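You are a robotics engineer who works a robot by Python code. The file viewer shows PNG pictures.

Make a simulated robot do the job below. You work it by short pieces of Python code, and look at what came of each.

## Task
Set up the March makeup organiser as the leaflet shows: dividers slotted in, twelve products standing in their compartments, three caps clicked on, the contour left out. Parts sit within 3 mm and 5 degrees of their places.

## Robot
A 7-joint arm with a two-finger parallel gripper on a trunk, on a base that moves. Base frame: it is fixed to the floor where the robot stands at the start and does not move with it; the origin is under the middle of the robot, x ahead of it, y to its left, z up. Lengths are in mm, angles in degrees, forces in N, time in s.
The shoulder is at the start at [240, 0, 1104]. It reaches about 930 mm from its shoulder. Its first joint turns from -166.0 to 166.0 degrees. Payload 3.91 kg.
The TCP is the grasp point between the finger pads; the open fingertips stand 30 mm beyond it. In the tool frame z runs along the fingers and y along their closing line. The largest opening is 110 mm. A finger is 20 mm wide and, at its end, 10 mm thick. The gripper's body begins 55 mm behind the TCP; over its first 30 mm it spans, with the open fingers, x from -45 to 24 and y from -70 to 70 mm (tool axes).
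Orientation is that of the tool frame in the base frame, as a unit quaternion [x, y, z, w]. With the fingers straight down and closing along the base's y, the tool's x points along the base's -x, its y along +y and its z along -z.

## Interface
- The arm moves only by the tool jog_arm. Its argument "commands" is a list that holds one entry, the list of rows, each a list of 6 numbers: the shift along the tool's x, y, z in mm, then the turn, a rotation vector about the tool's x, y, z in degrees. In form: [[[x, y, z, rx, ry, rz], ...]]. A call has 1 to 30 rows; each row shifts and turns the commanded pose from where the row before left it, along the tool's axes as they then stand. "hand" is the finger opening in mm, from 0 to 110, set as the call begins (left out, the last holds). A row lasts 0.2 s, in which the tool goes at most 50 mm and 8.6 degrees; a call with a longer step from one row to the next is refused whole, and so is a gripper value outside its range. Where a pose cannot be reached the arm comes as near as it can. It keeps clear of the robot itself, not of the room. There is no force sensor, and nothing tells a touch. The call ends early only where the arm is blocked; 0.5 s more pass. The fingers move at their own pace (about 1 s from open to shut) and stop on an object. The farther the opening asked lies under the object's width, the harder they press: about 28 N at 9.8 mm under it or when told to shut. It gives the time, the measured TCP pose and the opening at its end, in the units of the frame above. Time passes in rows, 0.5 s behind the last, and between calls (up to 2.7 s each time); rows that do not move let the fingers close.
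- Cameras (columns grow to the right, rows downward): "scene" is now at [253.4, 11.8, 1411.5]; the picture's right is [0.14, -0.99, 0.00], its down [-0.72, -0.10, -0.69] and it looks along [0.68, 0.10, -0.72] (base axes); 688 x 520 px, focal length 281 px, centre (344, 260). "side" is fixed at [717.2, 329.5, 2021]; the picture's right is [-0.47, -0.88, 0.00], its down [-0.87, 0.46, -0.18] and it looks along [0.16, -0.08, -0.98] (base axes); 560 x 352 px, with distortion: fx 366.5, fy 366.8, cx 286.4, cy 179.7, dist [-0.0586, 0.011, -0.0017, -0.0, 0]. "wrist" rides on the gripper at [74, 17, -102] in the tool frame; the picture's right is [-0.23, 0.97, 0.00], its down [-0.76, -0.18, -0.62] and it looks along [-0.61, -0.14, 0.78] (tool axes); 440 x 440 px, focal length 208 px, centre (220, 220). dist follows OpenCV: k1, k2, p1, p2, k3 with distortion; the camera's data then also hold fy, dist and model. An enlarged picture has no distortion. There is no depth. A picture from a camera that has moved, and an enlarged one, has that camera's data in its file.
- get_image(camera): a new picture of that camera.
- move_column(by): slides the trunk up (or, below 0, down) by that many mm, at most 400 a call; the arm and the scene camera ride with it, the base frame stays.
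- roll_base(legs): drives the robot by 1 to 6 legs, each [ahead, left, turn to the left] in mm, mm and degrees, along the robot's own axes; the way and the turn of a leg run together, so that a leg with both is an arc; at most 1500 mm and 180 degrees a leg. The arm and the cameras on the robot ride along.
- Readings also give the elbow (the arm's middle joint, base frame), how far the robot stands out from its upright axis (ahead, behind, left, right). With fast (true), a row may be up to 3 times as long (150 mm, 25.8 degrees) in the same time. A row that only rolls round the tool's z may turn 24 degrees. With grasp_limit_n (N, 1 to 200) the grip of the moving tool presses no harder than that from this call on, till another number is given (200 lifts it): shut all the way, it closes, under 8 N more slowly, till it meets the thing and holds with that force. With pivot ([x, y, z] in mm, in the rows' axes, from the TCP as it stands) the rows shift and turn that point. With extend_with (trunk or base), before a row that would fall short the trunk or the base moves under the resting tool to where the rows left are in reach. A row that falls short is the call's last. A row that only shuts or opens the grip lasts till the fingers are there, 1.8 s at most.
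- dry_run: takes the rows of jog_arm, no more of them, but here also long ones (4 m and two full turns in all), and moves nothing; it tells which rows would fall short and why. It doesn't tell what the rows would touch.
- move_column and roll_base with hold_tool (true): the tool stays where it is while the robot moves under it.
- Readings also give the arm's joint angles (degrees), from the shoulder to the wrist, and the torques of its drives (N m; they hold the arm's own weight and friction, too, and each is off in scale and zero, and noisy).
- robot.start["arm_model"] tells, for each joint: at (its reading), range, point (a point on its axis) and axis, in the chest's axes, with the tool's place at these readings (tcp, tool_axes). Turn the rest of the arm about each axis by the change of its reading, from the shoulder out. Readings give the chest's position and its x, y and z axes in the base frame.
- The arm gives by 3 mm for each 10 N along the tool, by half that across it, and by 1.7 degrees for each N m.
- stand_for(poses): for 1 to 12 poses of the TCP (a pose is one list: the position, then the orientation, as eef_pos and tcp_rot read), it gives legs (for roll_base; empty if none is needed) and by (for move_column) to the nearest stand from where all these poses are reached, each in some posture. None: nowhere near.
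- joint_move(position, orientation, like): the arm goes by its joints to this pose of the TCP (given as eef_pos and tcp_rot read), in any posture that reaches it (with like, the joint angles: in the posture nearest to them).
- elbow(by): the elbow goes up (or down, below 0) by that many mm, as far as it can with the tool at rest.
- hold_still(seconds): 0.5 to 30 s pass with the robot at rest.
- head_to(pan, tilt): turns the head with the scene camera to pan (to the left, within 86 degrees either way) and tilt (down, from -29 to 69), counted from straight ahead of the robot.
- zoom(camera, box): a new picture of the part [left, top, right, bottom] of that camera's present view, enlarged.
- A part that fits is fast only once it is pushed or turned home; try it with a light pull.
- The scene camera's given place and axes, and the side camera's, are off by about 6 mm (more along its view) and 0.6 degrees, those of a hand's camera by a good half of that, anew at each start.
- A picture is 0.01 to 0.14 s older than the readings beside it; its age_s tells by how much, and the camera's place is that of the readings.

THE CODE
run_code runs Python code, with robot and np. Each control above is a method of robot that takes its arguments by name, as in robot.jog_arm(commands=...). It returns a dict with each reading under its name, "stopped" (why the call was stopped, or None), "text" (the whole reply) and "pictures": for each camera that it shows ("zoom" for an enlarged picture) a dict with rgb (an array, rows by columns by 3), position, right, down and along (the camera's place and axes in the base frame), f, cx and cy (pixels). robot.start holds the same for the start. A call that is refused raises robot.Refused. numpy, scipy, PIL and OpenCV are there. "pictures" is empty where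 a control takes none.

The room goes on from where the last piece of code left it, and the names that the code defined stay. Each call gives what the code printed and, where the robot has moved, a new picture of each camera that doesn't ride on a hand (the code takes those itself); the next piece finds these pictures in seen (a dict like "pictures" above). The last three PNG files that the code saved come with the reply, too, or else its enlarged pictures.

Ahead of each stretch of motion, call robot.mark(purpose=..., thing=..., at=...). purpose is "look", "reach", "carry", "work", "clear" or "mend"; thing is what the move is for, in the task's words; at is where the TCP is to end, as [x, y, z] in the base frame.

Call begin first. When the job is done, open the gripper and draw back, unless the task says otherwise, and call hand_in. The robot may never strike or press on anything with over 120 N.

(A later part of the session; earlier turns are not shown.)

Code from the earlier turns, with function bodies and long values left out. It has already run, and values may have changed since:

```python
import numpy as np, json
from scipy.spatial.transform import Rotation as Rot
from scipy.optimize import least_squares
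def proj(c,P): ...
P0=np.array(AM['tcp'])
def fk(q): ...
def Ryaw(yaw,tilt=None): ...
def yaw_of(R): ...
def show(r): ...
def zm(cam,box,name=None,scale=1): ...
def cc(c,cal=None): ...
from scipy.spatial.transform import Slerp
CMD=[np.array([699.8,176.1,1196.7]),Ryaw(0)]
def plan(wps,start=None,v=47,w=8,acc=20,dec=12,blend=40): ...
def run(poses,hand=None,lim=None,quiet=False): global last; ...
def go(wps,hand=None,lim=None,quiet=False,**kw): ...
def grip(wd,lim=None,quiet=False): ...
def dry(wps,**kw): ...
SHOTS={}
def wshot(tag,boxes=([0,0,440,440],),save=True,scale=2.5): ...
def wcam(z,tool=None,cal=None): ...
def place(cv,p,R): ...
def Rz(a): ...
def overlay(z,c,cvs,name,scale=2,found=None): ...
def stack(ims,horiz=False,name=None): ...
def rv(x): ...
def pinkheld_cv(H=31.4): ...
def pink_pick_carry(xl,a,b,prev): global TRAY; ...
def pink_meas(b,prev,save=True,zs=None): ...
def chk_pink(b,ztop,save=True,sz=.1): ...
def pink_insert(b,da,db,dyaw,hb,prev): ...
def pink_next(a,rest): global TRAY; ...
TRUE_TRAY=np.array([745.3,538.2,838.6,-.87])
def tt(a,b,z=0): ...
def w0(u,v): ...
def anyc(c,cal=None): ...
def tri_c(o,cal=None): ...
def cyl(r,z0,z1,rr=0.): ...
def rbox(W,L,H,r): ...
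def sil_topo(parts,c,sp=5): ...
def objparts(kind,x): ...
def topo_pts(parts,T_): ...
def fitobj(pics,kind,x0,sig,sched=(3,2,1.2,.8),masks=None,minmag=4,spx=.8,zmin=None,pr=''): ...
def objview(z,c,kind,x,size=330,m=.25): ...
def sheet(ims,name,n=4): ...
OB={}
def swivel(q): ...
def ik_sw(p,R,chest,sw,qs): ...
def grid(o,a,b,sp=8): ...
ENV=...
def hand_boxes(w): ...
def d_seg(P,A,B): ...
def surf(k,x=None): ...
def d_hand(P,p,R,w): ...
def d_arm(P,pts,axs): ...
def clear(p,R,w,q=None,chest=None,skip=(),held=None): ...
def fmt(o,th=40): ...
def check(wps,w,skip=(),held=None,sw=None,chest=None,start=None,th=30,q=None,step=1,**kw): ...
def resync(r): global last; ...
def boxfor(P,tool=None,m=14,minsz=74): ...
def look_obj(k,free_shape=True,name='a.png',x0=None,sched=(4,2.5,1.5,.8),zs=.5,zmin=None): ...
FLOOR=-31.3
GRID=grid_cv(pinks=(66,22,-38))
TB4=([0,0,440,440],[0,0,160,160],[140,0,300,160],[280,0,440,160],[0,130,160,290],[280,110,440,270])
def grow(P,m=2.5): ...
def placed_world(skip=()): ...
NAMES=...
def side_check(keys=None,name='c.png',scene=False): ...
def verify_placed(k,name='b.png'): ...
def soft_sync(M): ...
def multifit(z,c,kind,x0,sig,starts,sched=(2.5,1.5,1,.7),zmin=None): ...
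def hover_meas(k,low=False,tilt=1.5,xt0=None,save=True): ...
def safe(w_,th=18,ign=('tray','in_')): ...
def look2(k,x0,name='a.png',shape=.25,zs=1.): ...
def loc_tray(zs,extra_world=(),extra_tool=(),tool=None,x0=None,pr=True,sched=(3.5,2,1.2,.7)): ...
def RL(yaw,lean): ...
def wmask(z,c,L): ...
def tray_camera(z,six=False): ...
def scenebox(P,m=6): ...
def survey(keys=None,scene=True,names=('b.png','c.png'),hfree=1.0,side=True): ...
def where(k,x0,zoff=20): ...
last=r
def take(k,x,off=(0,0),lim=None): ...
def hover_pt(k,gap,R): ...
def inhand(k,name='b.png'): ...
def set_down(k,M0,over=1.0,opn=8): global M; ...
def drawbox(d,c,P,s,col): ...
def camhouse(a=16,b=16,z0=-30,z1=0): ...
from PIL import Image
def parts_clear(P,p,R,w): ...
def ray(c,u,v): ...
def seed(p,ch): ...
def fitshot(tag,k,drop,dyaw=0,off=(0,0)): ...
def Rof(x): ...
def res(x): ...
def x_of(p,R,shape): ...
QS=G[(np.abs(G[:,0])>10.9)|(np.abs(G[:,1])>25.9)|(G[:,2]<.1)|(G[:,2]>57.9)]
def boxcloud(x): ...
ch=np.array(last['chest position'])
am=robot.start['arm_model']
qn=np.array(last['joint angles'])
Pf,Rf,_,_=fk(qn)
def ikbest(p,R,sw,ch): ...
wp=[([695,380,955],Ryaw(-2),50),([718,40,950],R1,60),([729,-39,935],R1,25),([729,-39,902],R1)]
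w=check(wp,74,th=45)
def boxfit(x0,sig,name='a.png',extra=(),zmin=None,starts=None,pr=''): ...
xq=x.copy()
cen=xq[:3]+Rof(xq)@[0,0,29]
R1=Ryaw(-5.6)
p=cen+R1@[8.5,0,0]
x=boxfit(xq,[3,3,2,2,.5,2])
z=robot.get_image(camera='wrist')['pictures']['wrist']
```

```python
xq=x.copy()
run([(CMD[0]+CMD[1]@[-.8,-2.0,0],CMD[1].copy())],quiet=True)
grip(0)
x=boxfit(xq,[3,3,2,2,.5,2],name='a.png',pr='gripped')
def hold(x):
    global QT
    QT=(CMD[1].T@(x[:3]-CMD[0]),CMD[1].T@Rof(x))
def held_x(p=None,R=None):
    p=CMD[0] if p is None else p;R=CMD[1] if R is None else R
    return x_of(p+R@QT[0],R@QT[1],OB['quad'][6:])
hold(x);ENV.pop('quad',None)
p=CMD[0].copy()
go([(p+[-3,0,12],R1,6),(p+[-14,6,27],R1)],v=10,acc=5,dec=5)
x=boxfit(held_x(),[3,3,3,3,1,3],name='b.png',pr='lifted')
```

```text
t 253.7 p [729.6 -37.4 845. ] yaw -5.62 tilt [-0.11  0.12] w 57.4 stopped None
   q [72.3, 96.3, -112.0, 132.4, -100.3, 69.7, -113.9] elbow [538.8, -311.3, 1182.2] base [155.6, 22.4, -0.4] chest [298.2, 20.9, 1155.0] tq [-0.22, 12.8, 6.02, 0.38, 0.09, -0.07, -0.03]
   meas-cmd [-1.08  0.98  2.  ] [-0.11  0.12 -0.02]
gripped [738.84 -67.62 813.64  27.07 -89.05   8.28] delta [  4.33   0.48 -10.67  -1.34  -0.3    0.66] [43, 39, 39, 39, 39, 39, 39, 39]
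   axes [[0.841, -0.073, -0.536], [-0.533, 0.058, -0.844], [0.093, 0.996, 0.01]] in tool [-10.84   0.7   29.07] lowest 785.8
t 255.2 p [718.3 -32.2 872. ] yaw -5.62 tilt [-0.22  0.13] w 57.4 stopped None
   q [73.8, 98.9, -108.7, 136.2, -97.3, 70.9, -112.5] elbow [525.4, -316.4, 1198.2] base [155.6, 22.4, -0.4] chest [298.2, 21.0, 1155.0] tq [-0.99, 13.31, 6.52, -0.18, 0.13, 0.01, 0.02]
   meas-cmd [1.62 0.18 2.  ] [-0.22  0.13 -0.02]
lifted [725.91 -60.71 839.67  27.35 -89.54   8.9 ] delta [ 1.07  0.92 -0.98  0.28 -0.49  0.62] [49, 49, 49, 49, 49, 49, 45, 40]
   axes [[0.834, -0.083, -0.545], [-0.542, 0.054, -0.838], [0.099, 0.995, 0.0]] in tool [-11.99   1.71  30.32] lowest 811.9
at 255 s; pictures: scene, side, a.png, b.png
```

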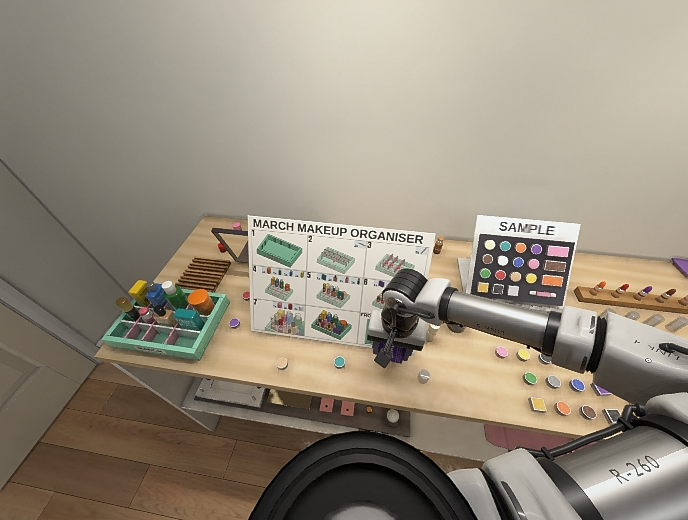

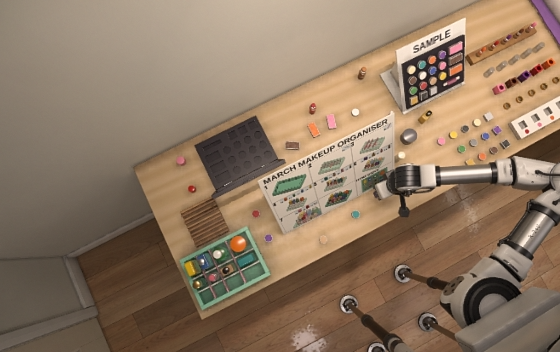

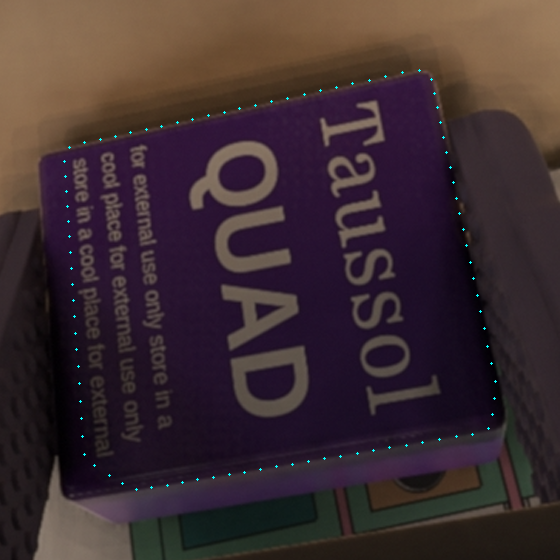

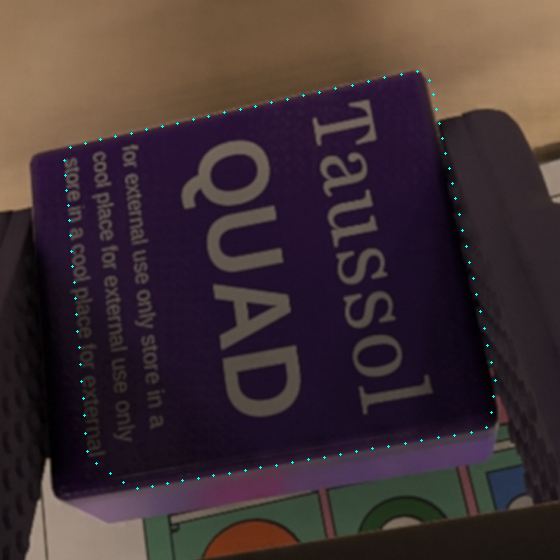

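```python
from scipy.ndimage import map_coordinates,gaussian_filter
qk=[k for k in SHOTS if k.startswith('q_')];print(qk)
yy,zz=np.meshgrid(np.arange(-23,23.1,.4),np.arange(3,55.1,.4));FACE=np.c_[np.full(yy.size,-10.92),yy.ravel(),zz.ravel()];FSH=yy.shape
def sampf(z,c,p,R,side=1):
    P_=(FACE*[side,side,1])@R.T+p;u=proj(c,P_);I=z['rgb'][...,1].astype(float);return map_coordinates(I,[u[:,1]-.5,u[:,0]-.5],order=1,mode='nearest').reshape(FSH)
def normf(T,s):
    a=gaussian_filter(T,s);m=gaussian_filter(T,10+s*2);d=a-m;return d/(np.sqrt(gaussian_filter(d*d,20))+.5)
zT=SHOTS[qk[1]][-1];TPL=sampf(zT,wcam(zT,zT['cmd']),xq[:3],Rof(xq))
def track(z,c,x0,side=1,sig=(5,5,5,5,5,5),wt=None):
    p0_,R0_=x0[:3]+Rof(x0)@[0,0,29],Rof(x0);y=np.zeros(6);wt=np.ones(FSH) if wt is None else wt
    def pose(y): R=rv(y[3:])@R0_;return p0_+y[:3]-R@[0,0,29],R
    for s in (7,4,2,1):
        T=normf(TPL,s)
        f=lambda y:np.r_[((normf(sampf(z,c,*pose(y),side),s)-T)*wt)[::2,::2].ravel()*.15,y/np.array(sig)]
        y=least_squares(f,y,diff_step=None,x_scale=1,jac='2-point',max_nfev=25,loss='soft_l1',f_scale=.1).x
    p,R=pose(y);ncc=np.corrcoef((normf(sampf(z,c,p,R,side),1)*wt).ravel(),(normf(TPL,1)*wt).ravel())[0,1];return x_of(p,R,x0[6:]),ncc
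cm=SHOTS[qk[1]][-1]['cmd'];QT=(cm[1].T@(xq[:3]-cm[0])+[.4,2.2,0],cm[1].T@Rof(xq))
ims=[]
for k in qk:
    z=SHOTS[k][-1];cm=z['cmd'];c=wcam(z,cm);x,n=track(z,c,xq if k in qk[:2] else held_x(*cm))
    print(k,'ncc %.2f'%n,'centre in tool',cm[1].T@(x[:3]+Rof(x)@[0,0,29]-cm[0]),'axes',(cm[1].T@Rof(x)).T.round(3).tolist());ims.append(objview(z,c,'box',x,400,.12))
stack(ims[1:],True,'a.png')
```

```text
['q_69', 'q_70', 'q_71', 'q_72']
q_69 ncc 0.99 centre in tool [-8.97  2.87 77.46] axes [[-0.835, 0.012, 0.551], [0.551, 0.008, 0.835], [0.005, 1.0, -0.013]]
q_70 ncc 1.00 centre in tool [-7.17 -2.21 18.21] axes [[-0.835, 0.019, 0.549], [0.549, 0.007, 0.836], [0.012, 1.0, -0.016]]
q_71 ncc 0.99 centre in tool [-6.54  0.19 18.17] axes [[-0.834, 0.021, 0.552], [0.552, 0.004, 0.834], [0.015, 1.0, -0.015]]
q_72 ncc 0.99 centre in tool [-6.53  0.21 18.16] axes [[-0.834, 0.021, 0.551], [0.552, 0.004, 0.834], [0.015, 1.0, -0.015]]
at 255 s; pictures: a.png
```

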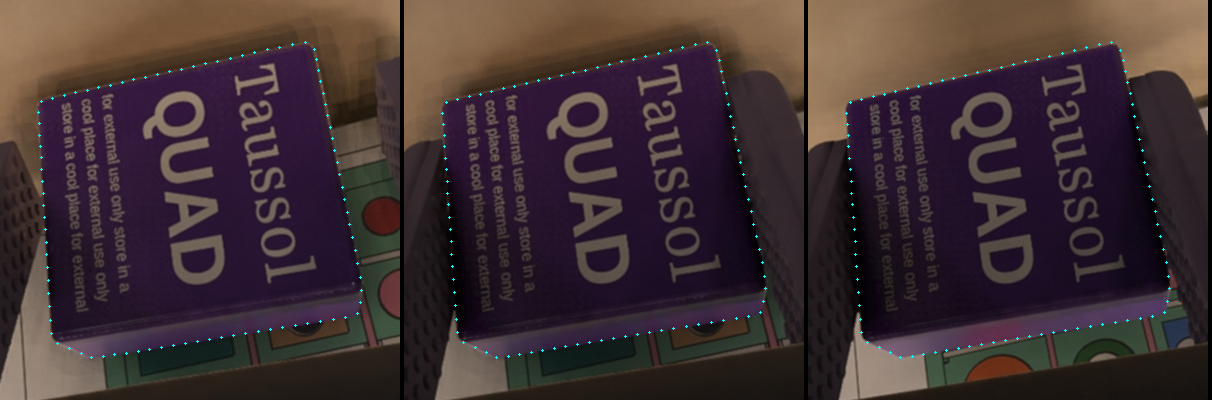

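```python
hold(x)
cen_t=QT[0]+QT[1]@[0,0,29];lean1=np.degrees(np.arctan2(QT[1][0,1],QT[1][2,1]));print(cen_t,lean1)
Rs1=RL(89,lean1);print((Rs1@QT[1]).T.round(3))
pS1=np.array([686,325,799.7+26])-Rs1@cen_t
HC=QS@QT[1].T+QT[0]
wp=[([706,40,876],RL(15,6),40),([694,250,872],RL(75,27),50),(pS1+[0,0,22],Rs1,15),(pS1+[0,0,6],Rs1)]
w=check(wp,58,held=HC,th=45,v=26,w=6,acc=7,dec=6)
print('lowest',[round(float((HC@R.T+p)[:,2].min())) for p,R in plan(wp,v=26,w=6,acc=7,dec=6)])
r=dry(wp,v=26,w=6,acc=7,dec=6)
```

```text
[-6.53  0.21 18.16] 33.479658710340466
[[-0.  1.  0.]
 [-0.  0. -1.]
 [-1. -0.  0.]]
Traceback (most recent call last):
  File "code119", line 8, in <module>
    w=check(wp,58,held=HC,th=45,v=26,w=6,acc=7,dec=6)
TypeError: check() got multiple values for argument 'w'
at 255 s; pictures: none, as the robot has not moved
```

```python
kw=dict(v=24,acc=7,dec=6)
w=check(wp,58,held=HC,th=45,**kw)
print('lowest',[round(float((HC@R.T+p)[:,2].min())) for p,R in plan(wp,**kw)])
r=dry(wp,**kw)
```

```text
20 rows; sw 16 ikerr 0.0 qmin [  30.   94. -117.  131. -119.   35. -158.] qmax [  74.   99. -109.  144.  -98.   70. -113.] {'held-tealpan': 17, 'held-beigepan': 19, 'hand-leaflet': 24, 'held-leaflet': 27, 'hand-beigepan': 29, 'hand-tealpan': 30, 'hand-clearcap': 38, 'hand-purplepan': 40, 'held-purplepan': 45}
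lowest [824, 825, 826, 828, 829, 829, 829, 829, 829, 829, 829, 830, 830, 831, 829, 826, 823, 817, 809, 806]
20 rows
every row is in reach
at 255 s; pictures: scene, side
```

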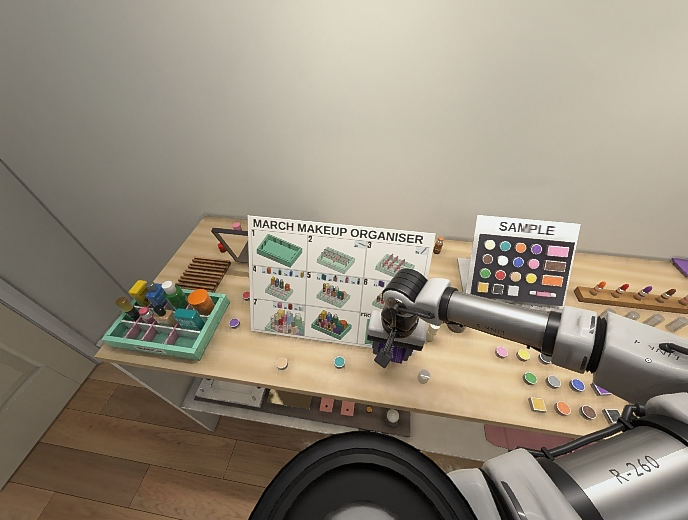

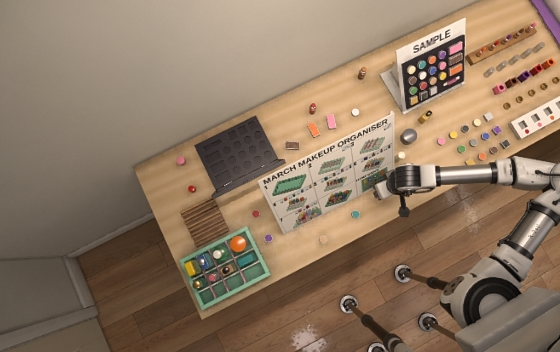

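```python
wp[-1]=(pS1+[0,0,8],Rs1)
robot.mark(purpose='mend',thing=NAMES['quad'],at=[float(v) for v in pS1.round()])
go(wp,**kw)
def qlook(x0,side=1,name='a.png',wt=None,m=14):
    z=wshot('q_%d'%len(SHOTS),[boxfor(np.vstack(objparts('box',x0)),m=m)],save=False)[0];c=wcam(z,CMD);x,n=track(z,c,x0,side,wt=wt)
    print('ncc %.2f'%n,'centre',x[:3]+Rof(x)@[0,0,29],'in tool',CMD[1].T@(x[:3]+Rof(x)@[0,0,29]-CMD[0]),'axes',Rof(x).T.round(3).tolist(),'lowest %.1f'%boxcloud(x)[:,2].min())
    if name: objview(z,c,'box',x,560,.15).save(name)
    return x
x=qlook(held_x())
```

```text
t 259.5 p [684.5 309.2 845.4] yaw 88.77 tilt [31.65 -0.79] w 57.4 stopped None
   q [31.6, 88.5, -115.1, 130.6, -119.5, 40.1, -160.2] elbow [722.4, -139.0, 1137.5] base [155.5, 22.4, -0.4] chest [298.5, 20.0, 1162.2] tq [-0.51, 12.55, 7.17, 1.54, -0.18, -0.75, -0.04]
   meas-cmd [-1.44 -0.33  0.15] [ 0.06 -0.14 -0.23]
ncc 0.98 centre [686.02 325.06 833.66] in tool [-6.56  0.19 18.23] axes [[-0.004, 1.0, -0.001], [-0.004, -0.001, -1.0], [-1.0, -0.004, 0.004]] lowest 807.5
at 260 s; pictures: scene, side, a.png
```

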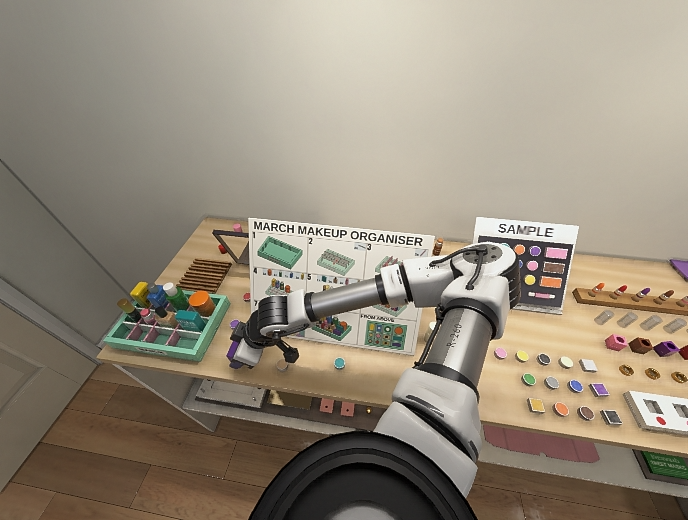

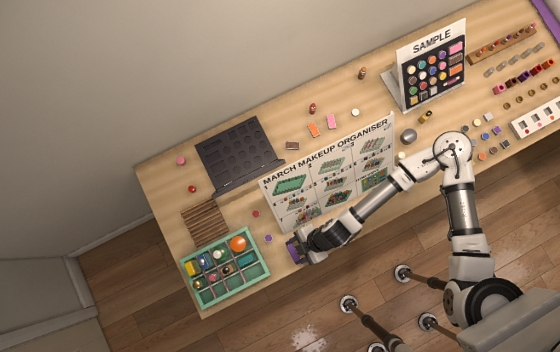

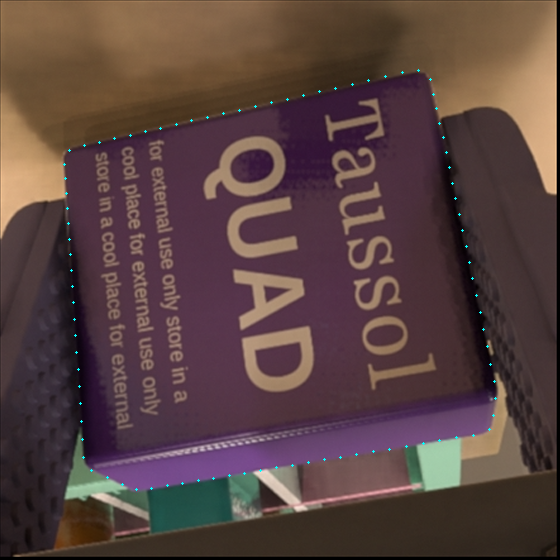

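```python
go([(CMD[0]+[0,0,-8.4],Rs1)],v=5,acc=4,dec=3)
grip(69,quiet=True)
xs=qlook(held_x());ENV['quad']=boxcloud(xs)+[0,0,799.7-boxcloud(xs)[:,2].min()]
Rb_=Rof(xs);yb=np.degrees(np.arctan2(-Rb_[1,2],-Rb_[0,2]));TAU=48;Rp2=RL(yb,90-TAU)
tip=xs[:3]+Rb_@[0,8,42.5];tip[2]=799.7+18;pP2=tip-30*Rp2[:,2];print(yb,pP2)
p=CMD[0].copy()
wp=[(p-48*Rs1[:,2],RL(89,31),20),([680,325,915],RL(42,27),35),(pP2-50*Rp2[:,2]+[4,0,5],Rp2,25),(pP2,Rp2)]
kw=dict(v=36,acc=12,dec=8)
w=check(wp,69,th=45,**kw)
r=dry(wp,**kw)
```

```text
t 260.6 p [685.8 310.3 836.7] yaw 88.95 tilt [31.58 -0.67] w 57.4 stopped None
   q [30.0, 90.4, -117.9, 129.9, -121.7, 36.8, -157.4] elbow [725.6, -135.7, 1148.2] base [155.5, 22.4, -0.4] chest [297.2, 20.1, 1164.1] tq [0.44, 13.48, 7.18, 1.58, -0.07, -0.57, 0.0]
   meas-cmd [-0.14  0.77 -0.15] [-0.02 -0.11 -0.05]
ncc 0.98 centre [686.07 324.92 824.9 ] in tool [-6.24  0.13 18.45] axes [[-0.004, 1.0, 0.002], [-0.004, 0.002, -1.0], [-1.0, -0.004, 0.004]] lowest 798.8
0.21324230931703717 [652.46 324.81 839.99]
18 rows; sw 13 ikerr 0.0 qmin [  -9.   89. -120.  130. -137.   37. -161.] qmax [  34.   97. -108.  139. -114.  105.  -34.] {'hand-quad': 5, 'hand-leaflet': 19, 'hand-purplepan': 39, 'hand-tray': 45}
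18 rows
every row is in reach
at 261 s; pictures: scene, side, a.png
```

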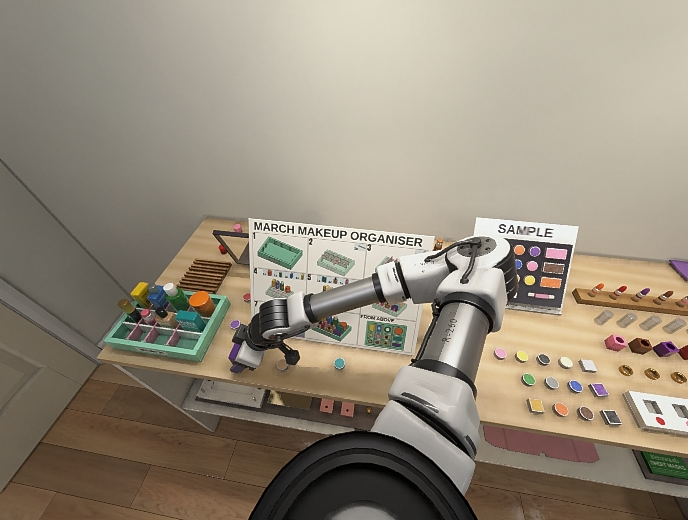

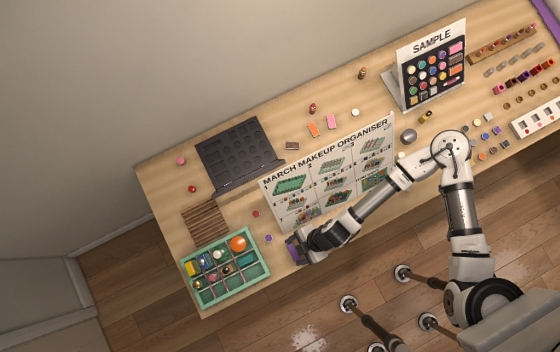

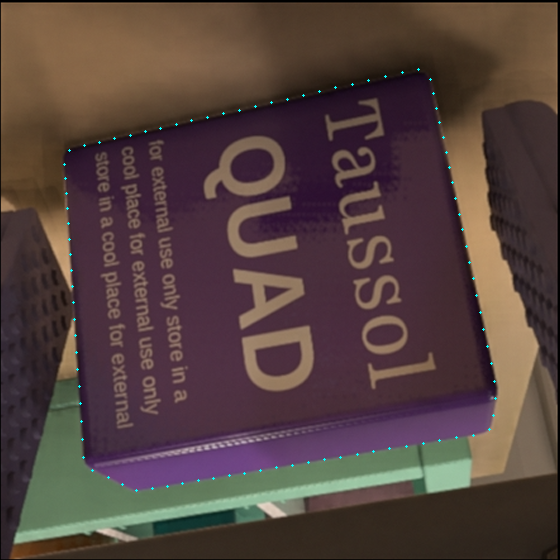

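```python
print([round(float(d_hand(ENV['quad'],p_,R_,69).min())) for p_,R_ in plan(wp,**kw)])
assert min(float(d_hand(ENV['quad'],p_,R_,69).min()) for p_,R_ in plan(wp,**kw))>4
robot.mark(purpose='mend',thing=NAMES['quad'],at=[float(v) for v in pP2.round()])
go(wp,**kw)
x=boxfit(xs,[3,3,2,.5,.5,1.5],name='a.png',pr='pick2')
z=robot.get_image(camera='wrist')['pictures']['wrist'];Image.fromarray(z['rgb']).resize((880,880)).save('b.png')
S1=zm('side',[270,222,330,282],'c.png',1.5)
```

```text
[5, 5, 7, 8, 10, 15, 19, 24, 27, 28, 27, 25, 23, 24, 23, 23, 23, 23]
t 265.4 p [651.9 322.6 840.2] yaw 0.11 tilt [  0.04 -38.49] w 69.0 stopped None
   q [-8.3, 91.5, -121.6, 130.2, -135.1, 100.0, -34.4] elbow [746.8, 102.6, 1154.0] base [155.6, 22.4, -0.4] chest [297.4, 20.2, 1163.8] tq [0.7, 14.52, 6.18, 1.6, -0.43, 0.47, 0.0]
   meas-cmd [-0.56 -2.21  0.21] [-0.04 -0.2  -0.11]
pick2 [719.06 323.98 825.02  89.63  -1.34 -92.38] delta [ 3.99 -1.05  0.23 -0.48 -1.67 -2.61] [58, 57, 57, 57, 56, 56, 55, 46]
   axes [[0.015, 1.0, -0.008], [0.042, -0.009, -0.999], [-0.999, 0.014, -0.042]] in tool [-17.13  -0.55  37.2 ] lowest 796.5
at 265 s; pictures: scene, side, a.png, b.png, c.png
```

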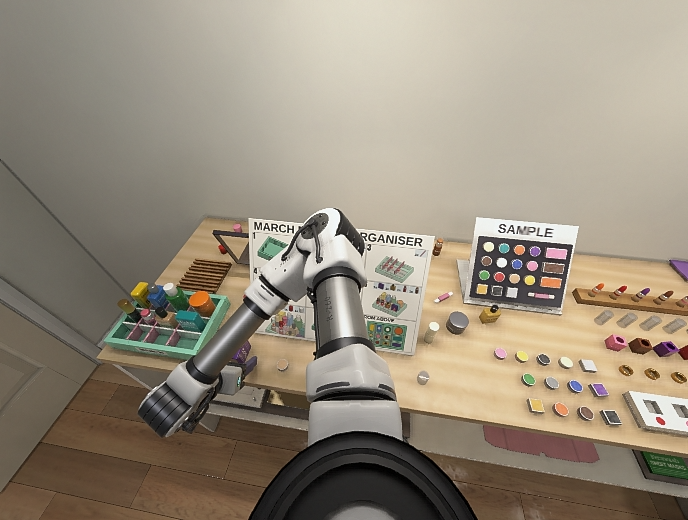

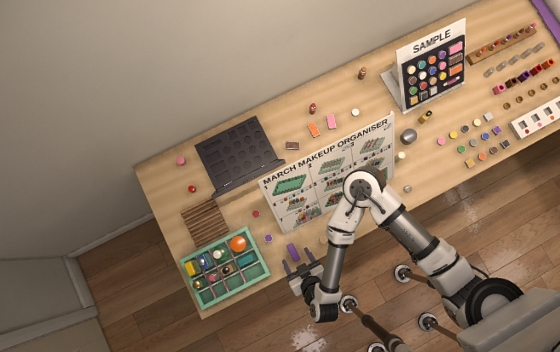

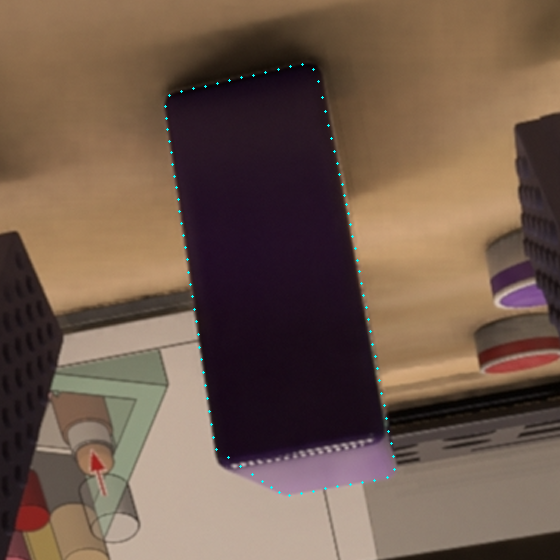

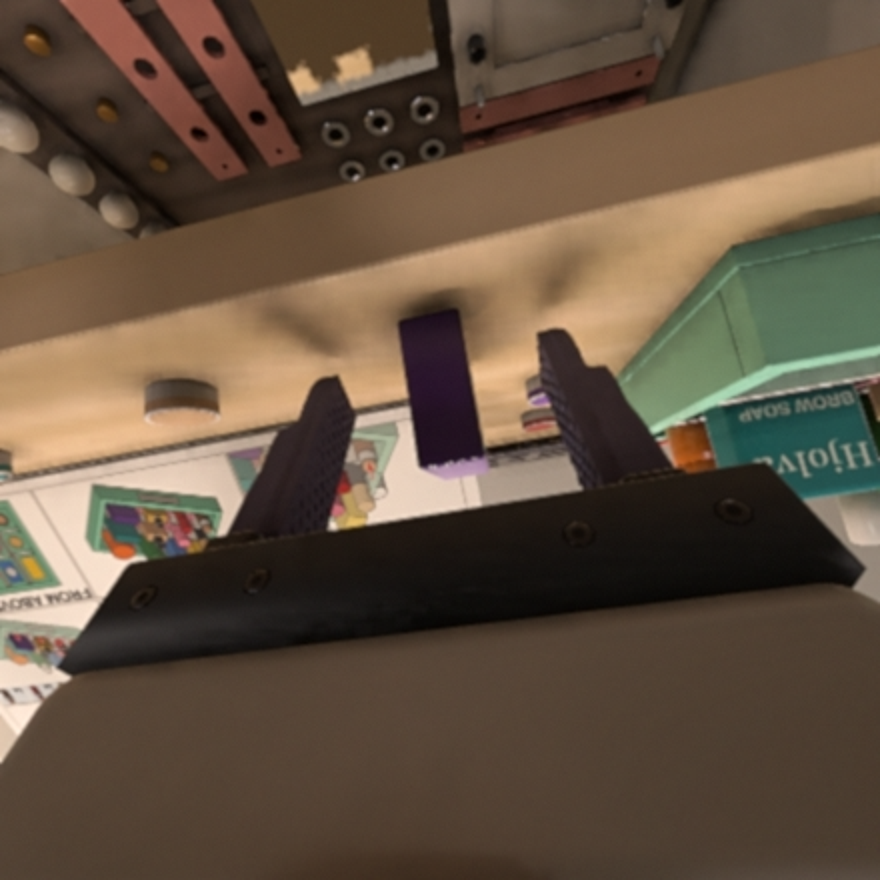

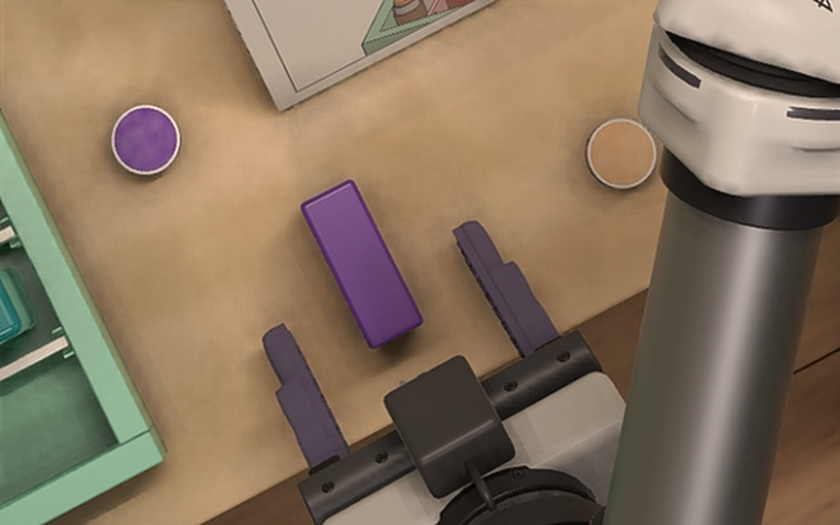

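```python
grip(0)
Rb2=np.c_[CMD[1][:,1],[0,0,-1],np.cross(CMD[1][:,1],[0,0,-1])];print(Rb2.round(3))
xh=x_of(np.array([716,CMD[0][1]+.25,825.4]),Rb2,OB['quad'][6:]);hold(xh);ENV.pop('quad',None);HC=QS@QT[1].T+QT[0]
Rf=Rz(TRUE_TRAY[3])@QT[1].T;pF=tt(-54.8,-74,FLOOR)-Rf@QT[0];print(Rf.round(3),pF,yaw_of(Rf))
Rm=Slerp([0,1],Rot.from_matrix([CMD[1],Rf]))
p=CMD[0].copy()
wp=[(p+[1,1,22],CMD[1].copy(),12),([672,345,895],Rm(.5).as_matrix(),15),([684,375,918],Rf,15),(pF+[-1,0,-FLOOR+14],Rf)]
kw=dict(v=14,acc=5,dec=4)
PL=plan(wp,**kw)
w=check(wp,22,held=HC,th=45,**kw)
print('lowest',[round(float((HC@R.T+p)[:,2].min())) for p,R in PL])
r=dry(wp,**kw)
```

```text
t 266.5 p [651.5 322.5 840.5] yaw 0.15 tilt [  0.15 -38.49] w 21.2 stopped None
   q [-8.3, 91.4, -121.6, 130.2, -135.1, 100.0, -34.3] elbow [746.8, 102.6, 1154.0] base [155.6, 22.4, -0.4] chest [297.3, 20.1, 1163.9] tq [-0.34, 14.2, 5.83, 0.91, -0.45, 0.59, -0.02]
   meas-cmd [-0.96 -2.31  0.51] [ 0.07 -0.2  -0.07]
[[-0.  0. -1.]
 [ 1.  0. -0.]
 [ 0. -1. -0.]]
[[ 0.01  1.    0.01]
 [ 0.67 -0.01  0.74]
 [ 0.74  0.   -0.67]] [689.15 450.45 870.84] -90.87
25 rows; sw 16 ikerr 0.0 qmin [  -8.   92. -121.  121. -135.   25.  -36.] qmax [  25.   99. -108.  132. -113.  100.   43.] {'hand-in_teal': 14, 'held-tray': 14, 'held-in_teal': 23, 'held-in_base': 32, 'held-leaflet': 32, 'held-purplepan': 41}
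lowest [802, 810, 822, 820, 819, 818, 818, 818, 819, 820, 822, 824, 827, 831, 836, 841, 846, 852, 854, 854, 853, 853, 853, 853, 853]
25 rows
every row is in reach
at 267 s; pictures: scene, side
```

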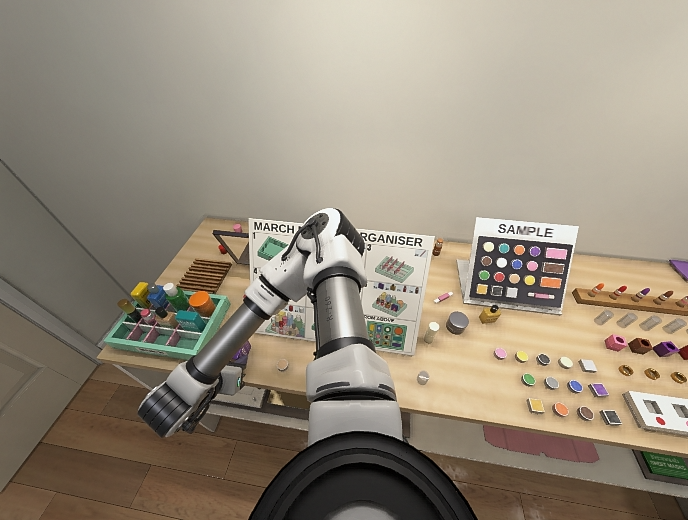

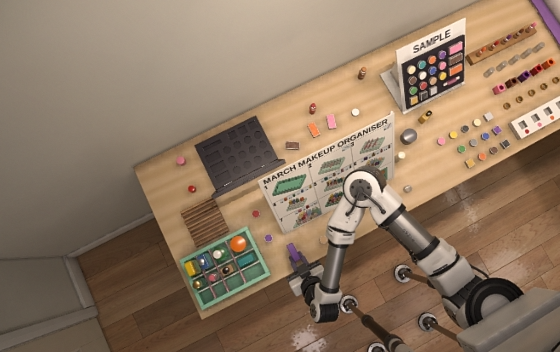

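```python
wp=[(p+[1,1,22],CMD[1].copy(),12),([672,340,893],Rm(.5).as_matrix(),15),([686,360,917],Rf)]
w=check(wp,22,held=HC,th=45,**kw)
robot.mark(purpose='carry',thing=NAMES['quad'],at=[float(v) for v in pF.round()])
go(wp,**kw)
x=boxfit(held_x(),[2,2,3,1,2,.5],name='a.png',pr='upright')
z=robot.get_image(camera='wrist')['pictures']['wrist'];Image.fromarray(z['rgb']).resize((880,880)).save('b.png')
sb=scenebox(boxcloud(held_x()));print(sb);S1=zm('scene',sb);c=cc(S1);objview(S1,c,'box',held_x(),700,.5).save('c.png')
```

```text
20 rows; sw 16 ikerr 0.0 qmin [  -8.   92. -121.  130. -135.   24.  -36.] qmax [  29.   99. -108.  132. -114.  100.   35.] {'held-tray': 24, 'held-leaflet': 32, 'held-purplepan': 42}
t 271.0 p [684.4 359.1 918. ] yaw -90.88 tilt [42.49 -0.51] w 21.2 stopped None
   q [39.1, 55.1, -95.0, 132.1, -119.9, 61.3, 0.1] elbow [644.5, -139.4, 954.6] base [155.6, 22.4, -0.4] chest [297.0, 20.7, 1162.4] tq [-0.34, 9.4, 6.29, 3.41, 0.04, -0.94, -0.09]
   meas-cmd [-1.6 -0.9  1. ] [-0.12  0.22 -0.01]
upright [685.88 375.11 853.97  -1.11  -0.1    0.19] delta [-0.35  0.52  0.51 -0.24 -0.1   0.19] [24, 24, 24, 24, 24, 23, 13, 12]
   axes [[1.0, -0.019, -0.003], [0.019, 1.0, -0.002], [0.003, 0.002, 1.0]] in tool [-15.14  -0.25  34.03] lowest 853.9
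[188, 318, 234, 354]
at 271 s; pictures: scene, side, a.png, b.png, c.png
```

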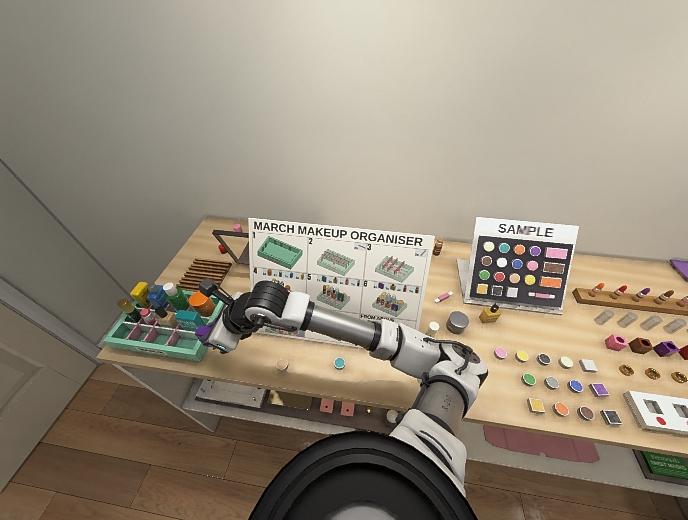

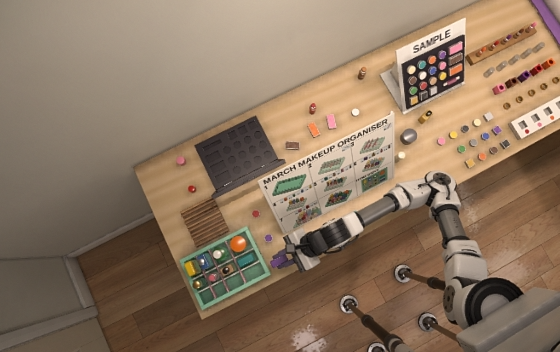

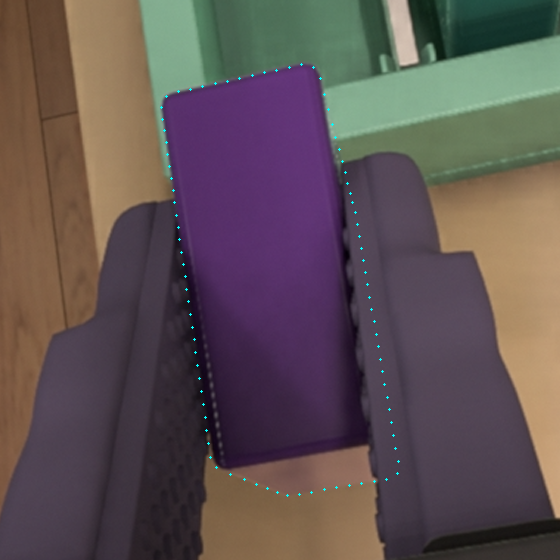

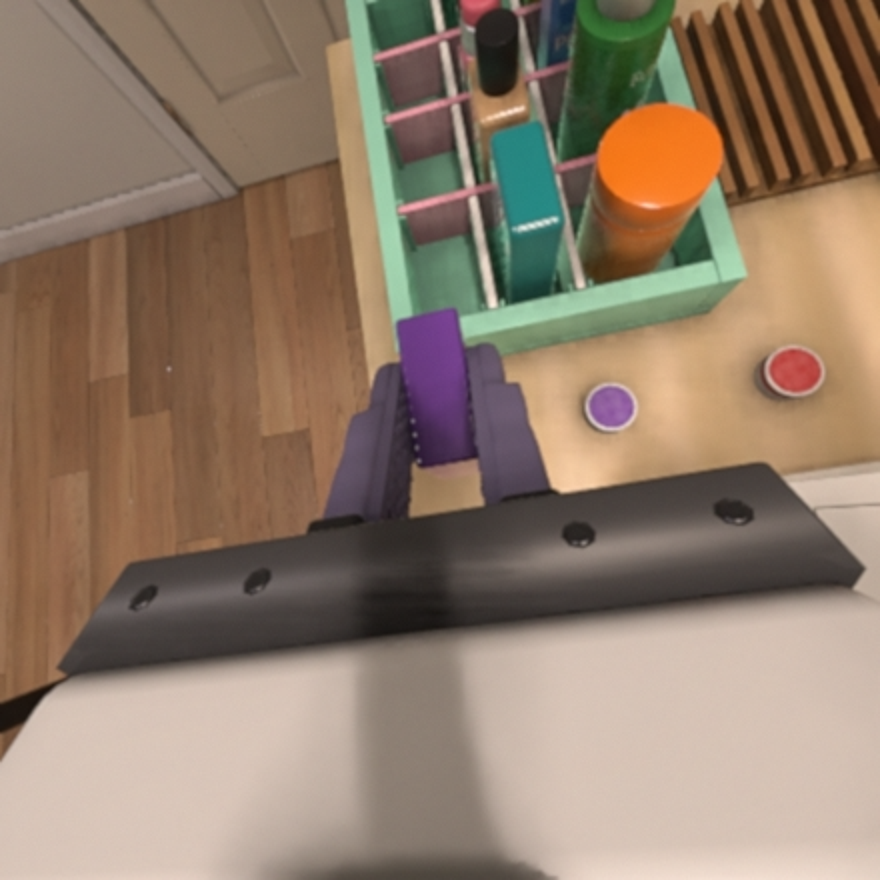

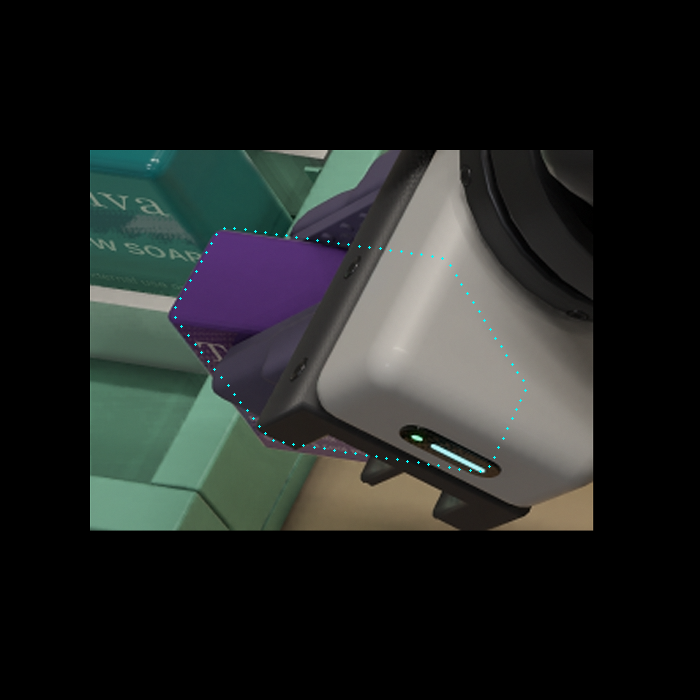

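```python
qn=np.array(last['joint angles']);ch=np.array(last['chest position']);print('sw',swivel(qn))
gx,gy=np.meshgrid(np.arange(622,900,10.),np.arange(-500,415,10.));TABLE=np.c_[gx.ravel(),gy.ravel(),np.full(gx.size,799.7)]
def armclear(q,ch):
    _,_,pts,axs=fk(q);pts=pts+ch;o={k:float(d_arm(v,pts,axs).min()) for k,v in list(ENV.items())+[('table',TABLE)]};return pts[3].round(),fmt(o,70)
print(armclear(qn,ch))
for p_ in (pF+[0,0,45],pF,pF-45*Rf[:,2]+[0,0,20]):
    q=qn
    for sw in (-20,-32,-45,-60):
        q,e=ik_sw(p_,Rf,ch,sw,q);print(p_.round(),sw,q.round(),*armclear(q,ch))
```

```text
sw -31.13561523929225
(array([ 647., -137.,  954.]), {'clearcap': 57})
[689. 450. 916.] -20 [  20.   65.  -94.  121. -123.   52.   13.] [ 715.  -60. 1010.] {'leaflet': 51}
[689. 450. 916.] -32 [  21.   55.  -88.  121. -125.   61.    6.] [686. -50. 956.] {'leaflet': 50, 'clearcap': 64}
[689. 450. 916.] -45 [  19.   44.  -81.  121. -129.   70.   -1.] [647. -30. 906.] {'table': 31, 'clearcap': 37, 'leaflet': 59, 'tealpan': 67}
[689. 450. 916.] -60 [  14.   31.  -69.  121. -134.   80.  -10.] [596.   6. 860.] {'table': -9, 'tealpan': 46, 'clearcap': 66}
[689. 450. 871.] -20 [  21.   63.  -99.  118. -127.   48.   12.] [705. -63. 992.] {'leaflet': 50}
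[689. 450. 871.] -32 [  23.   52.  -94.  118. -128.   56.    4.] [673. -57. 941.] {'clearcap': 48, 'leaflet': 54, 'table': 67}
[689. 450. 871.] -45 [  23.   41.  -87.  118. -131.   65.   -4.] [631. -40. 893.] {'table': 18, 'clearcap': 28, 'tealpan': 64, 'leaflet': 66}
[689. 450. 871.] -60 [  20.   29.  -77.  118. -135.   74.  -14.] [577.  -8. 850.] {'table': -8, 'tealpan': 53, 'clearcap': 66}
[689. 417. 921.] -20 [  26.   65.  -95.  125. -122.   53.   11.] [ 705.  -93. 1010.] {'leaflet': 59}
[689. 417. 921.] -32 [  27.   55.  -90.  125. -123.   62.    4.] [675. -82. 955.] {'clearcap': 55, 'leaflet': 58}
[689. 417. 921.] -45 [  26.   43.  -84.  125. -126.   71.   -3.] [637. -58. 903.] {'clearcap': 23, 'table': 29, 'leaflet': 66}
[689. 417. 921.] -60 [  22.   30.  -73.  125. -131.   81.  -11.] [586. -19. 857.] {'table': -8, 'clearcap': 54, 'tealpan': 64}
at 271 s; pictures: none, as the robot has not moved
```

```python
r=robot.elbow(by=110);last=r;show(r);print(np.array(r['eef_pos'])-CMD[0],swivel(np.array(r['joint angles'])))
wp=[(pF+[-.5,0,-FLOOR+14],Rf)]
go(wp,**kw)
print('sw',swivel(np.array(last['joint angles'])),armclear(np.array(last['joint angles']),np.array(last['chest position'])))
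print(TB4)
def qmeas():
    x0=held_x();zs=wshot('qh_%d'%len(SHOTS),list(TB4)+[boxfor(np.vstack(objparts('box',x0)),m=18)],save=False);z=zs[-1];c=wcam(z,CMD)
    B=multifit(z,c,'box',x0,[1,1,1,.5,1,.3,0,0,0,0],[(0,0,0),(0,1.5,0),(0,-1.5,0),(0,0,-3)]);x=B[0][1];print('held delta',(x-x0)[:6],[round(b[0]) for b in B])
    xt,Rt=loc_tray(zs[:-1],placed_world(),[(grow(p)-CMD[0])@CMD[1] for p in objparts('box',x)])
    b=Rt.T@(x[:3]-xt[:3]);print('bottom in tray',b,'yaw',x[3]-xt[5])
    I=overlay(zs[0],wcam(zs[0],CMD),[place(GRID,xt[:3],Rt)],None,2);stack([I,objview(z,c,'box',x,500,.3)],True,'a.png');return x,xt,Rt,b
x,xt,Rt,bq=qmeas()
```

```text
t 272.2 p [685.  358.8 917.5] yaw -90.91 tilt [42.44 -0.58] w 21.2 stopped None
   q [35.7, 75.0, -102.7, 132.0, -118.5, 43.6, 12.3] elbow [700.2, -155.9, 1064.7] base [155.5, 22.4, -0.4] chest [296.9, 20.7, 1162.9] tq [-0.1, 11.14, 7.78, 3.15, -0.02, -0.98, -0.1]
[-1.  -1.2  0.5] -9.031947045540841
t 274.5 p [690.3 447.8 916.5] yaw -90.91 tilt [42.44 -0.58] w 0.0 stopped None
   q [19.8, 71.7, -97.5, 121.4, -122.4, 46.9, 17.8] elbow [731.2, -62.2, 1043.2] base [155.6, 22.4, -0.4] chest [296.9, 20.6, 1162.9] tq [-0.2, 12.76, 7.63, 2.52, -0.24, -0.95, -0.06]
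   meas-cmd [ 1.65 -2.65  0.36] [-0.2   0.14 -0.04]
sw -12.743147292761533 (array([ 729.,  -62., 1046.]), {'leaflet': 56})
([0, 0, 440, 440], [0, 0, 160, 160], [140, 0, 300, 160], [280, 0, 440, 160], [0, 130, 160, 290], [280, 110, 440, 270])
held delta [-0.    1.46 -0.02  0.    0.03 -0.  ] [1, 1, 0, 0]
tray seen [745.62 541.   837.63  -0.05  -0.15  -0.92] n 338 med 0.28 inl 0.99 vs reading [ 1.64  0.68 -0.68]
bottom in tray [-55.5  -75.41  15.03] yaw 0.046533273829429844
at 275 s; pictures: scene, side, a.png
```

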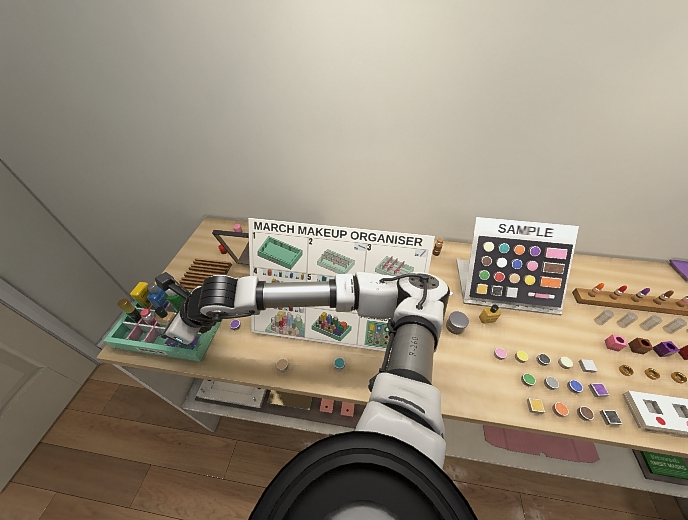

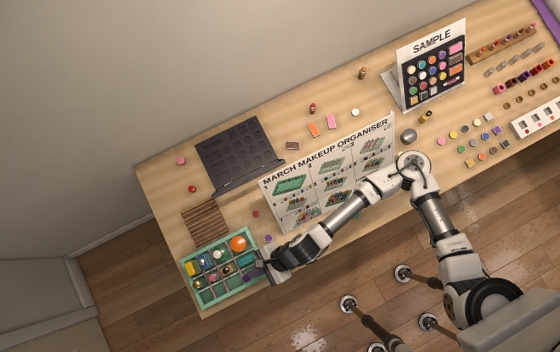

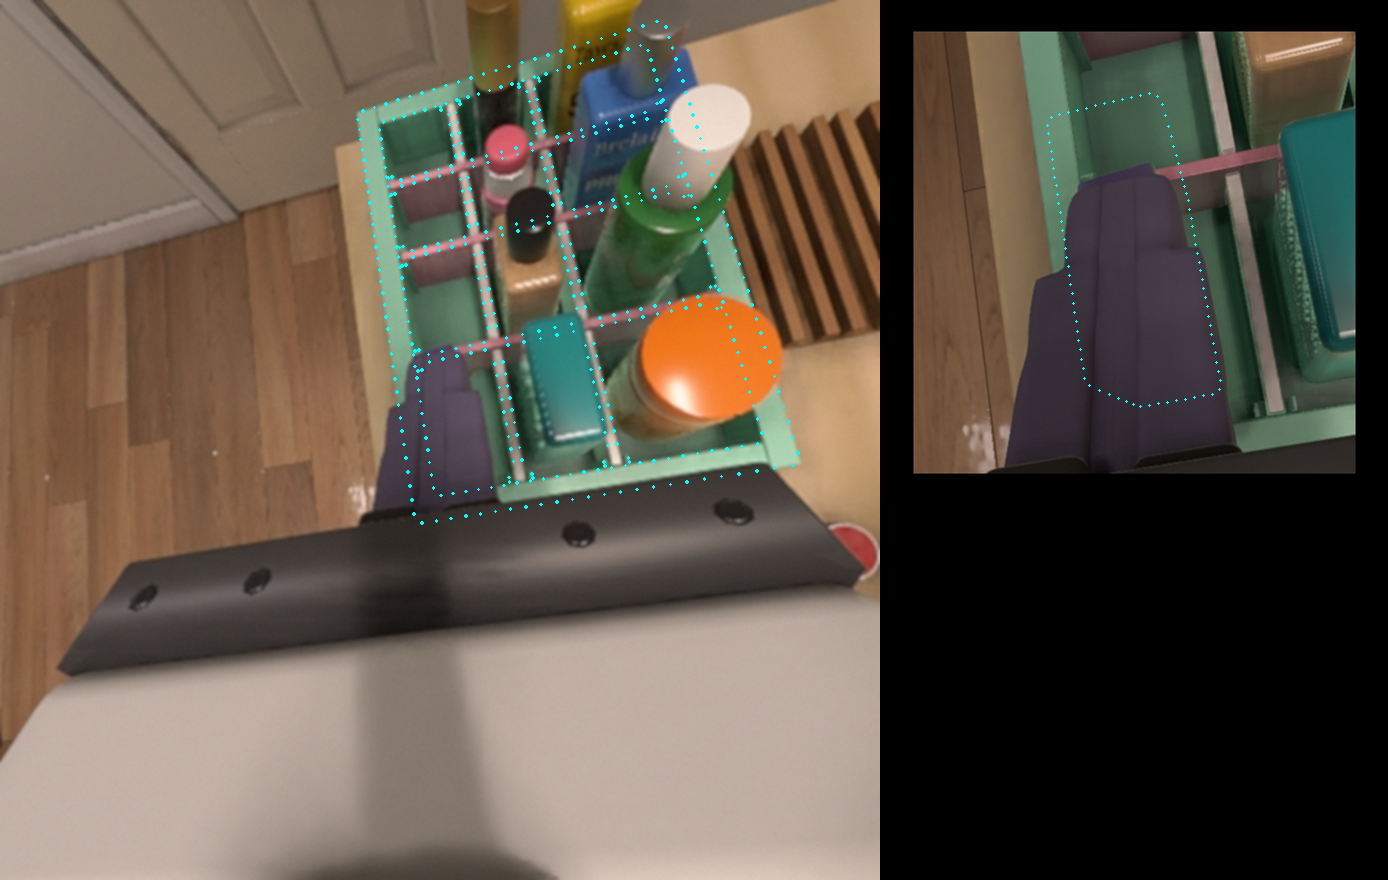

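```python
Q2=zm('side',[226,250,276,296],'a.png',1.8)
Q1=zm('scene',[150,305,220,370],'b.png',1.5)
Q3=zm('wrist',[175,150,285,260],'c.png',2)
```

```text
at 275 s; pictures: a.png, b.png, c.png
```

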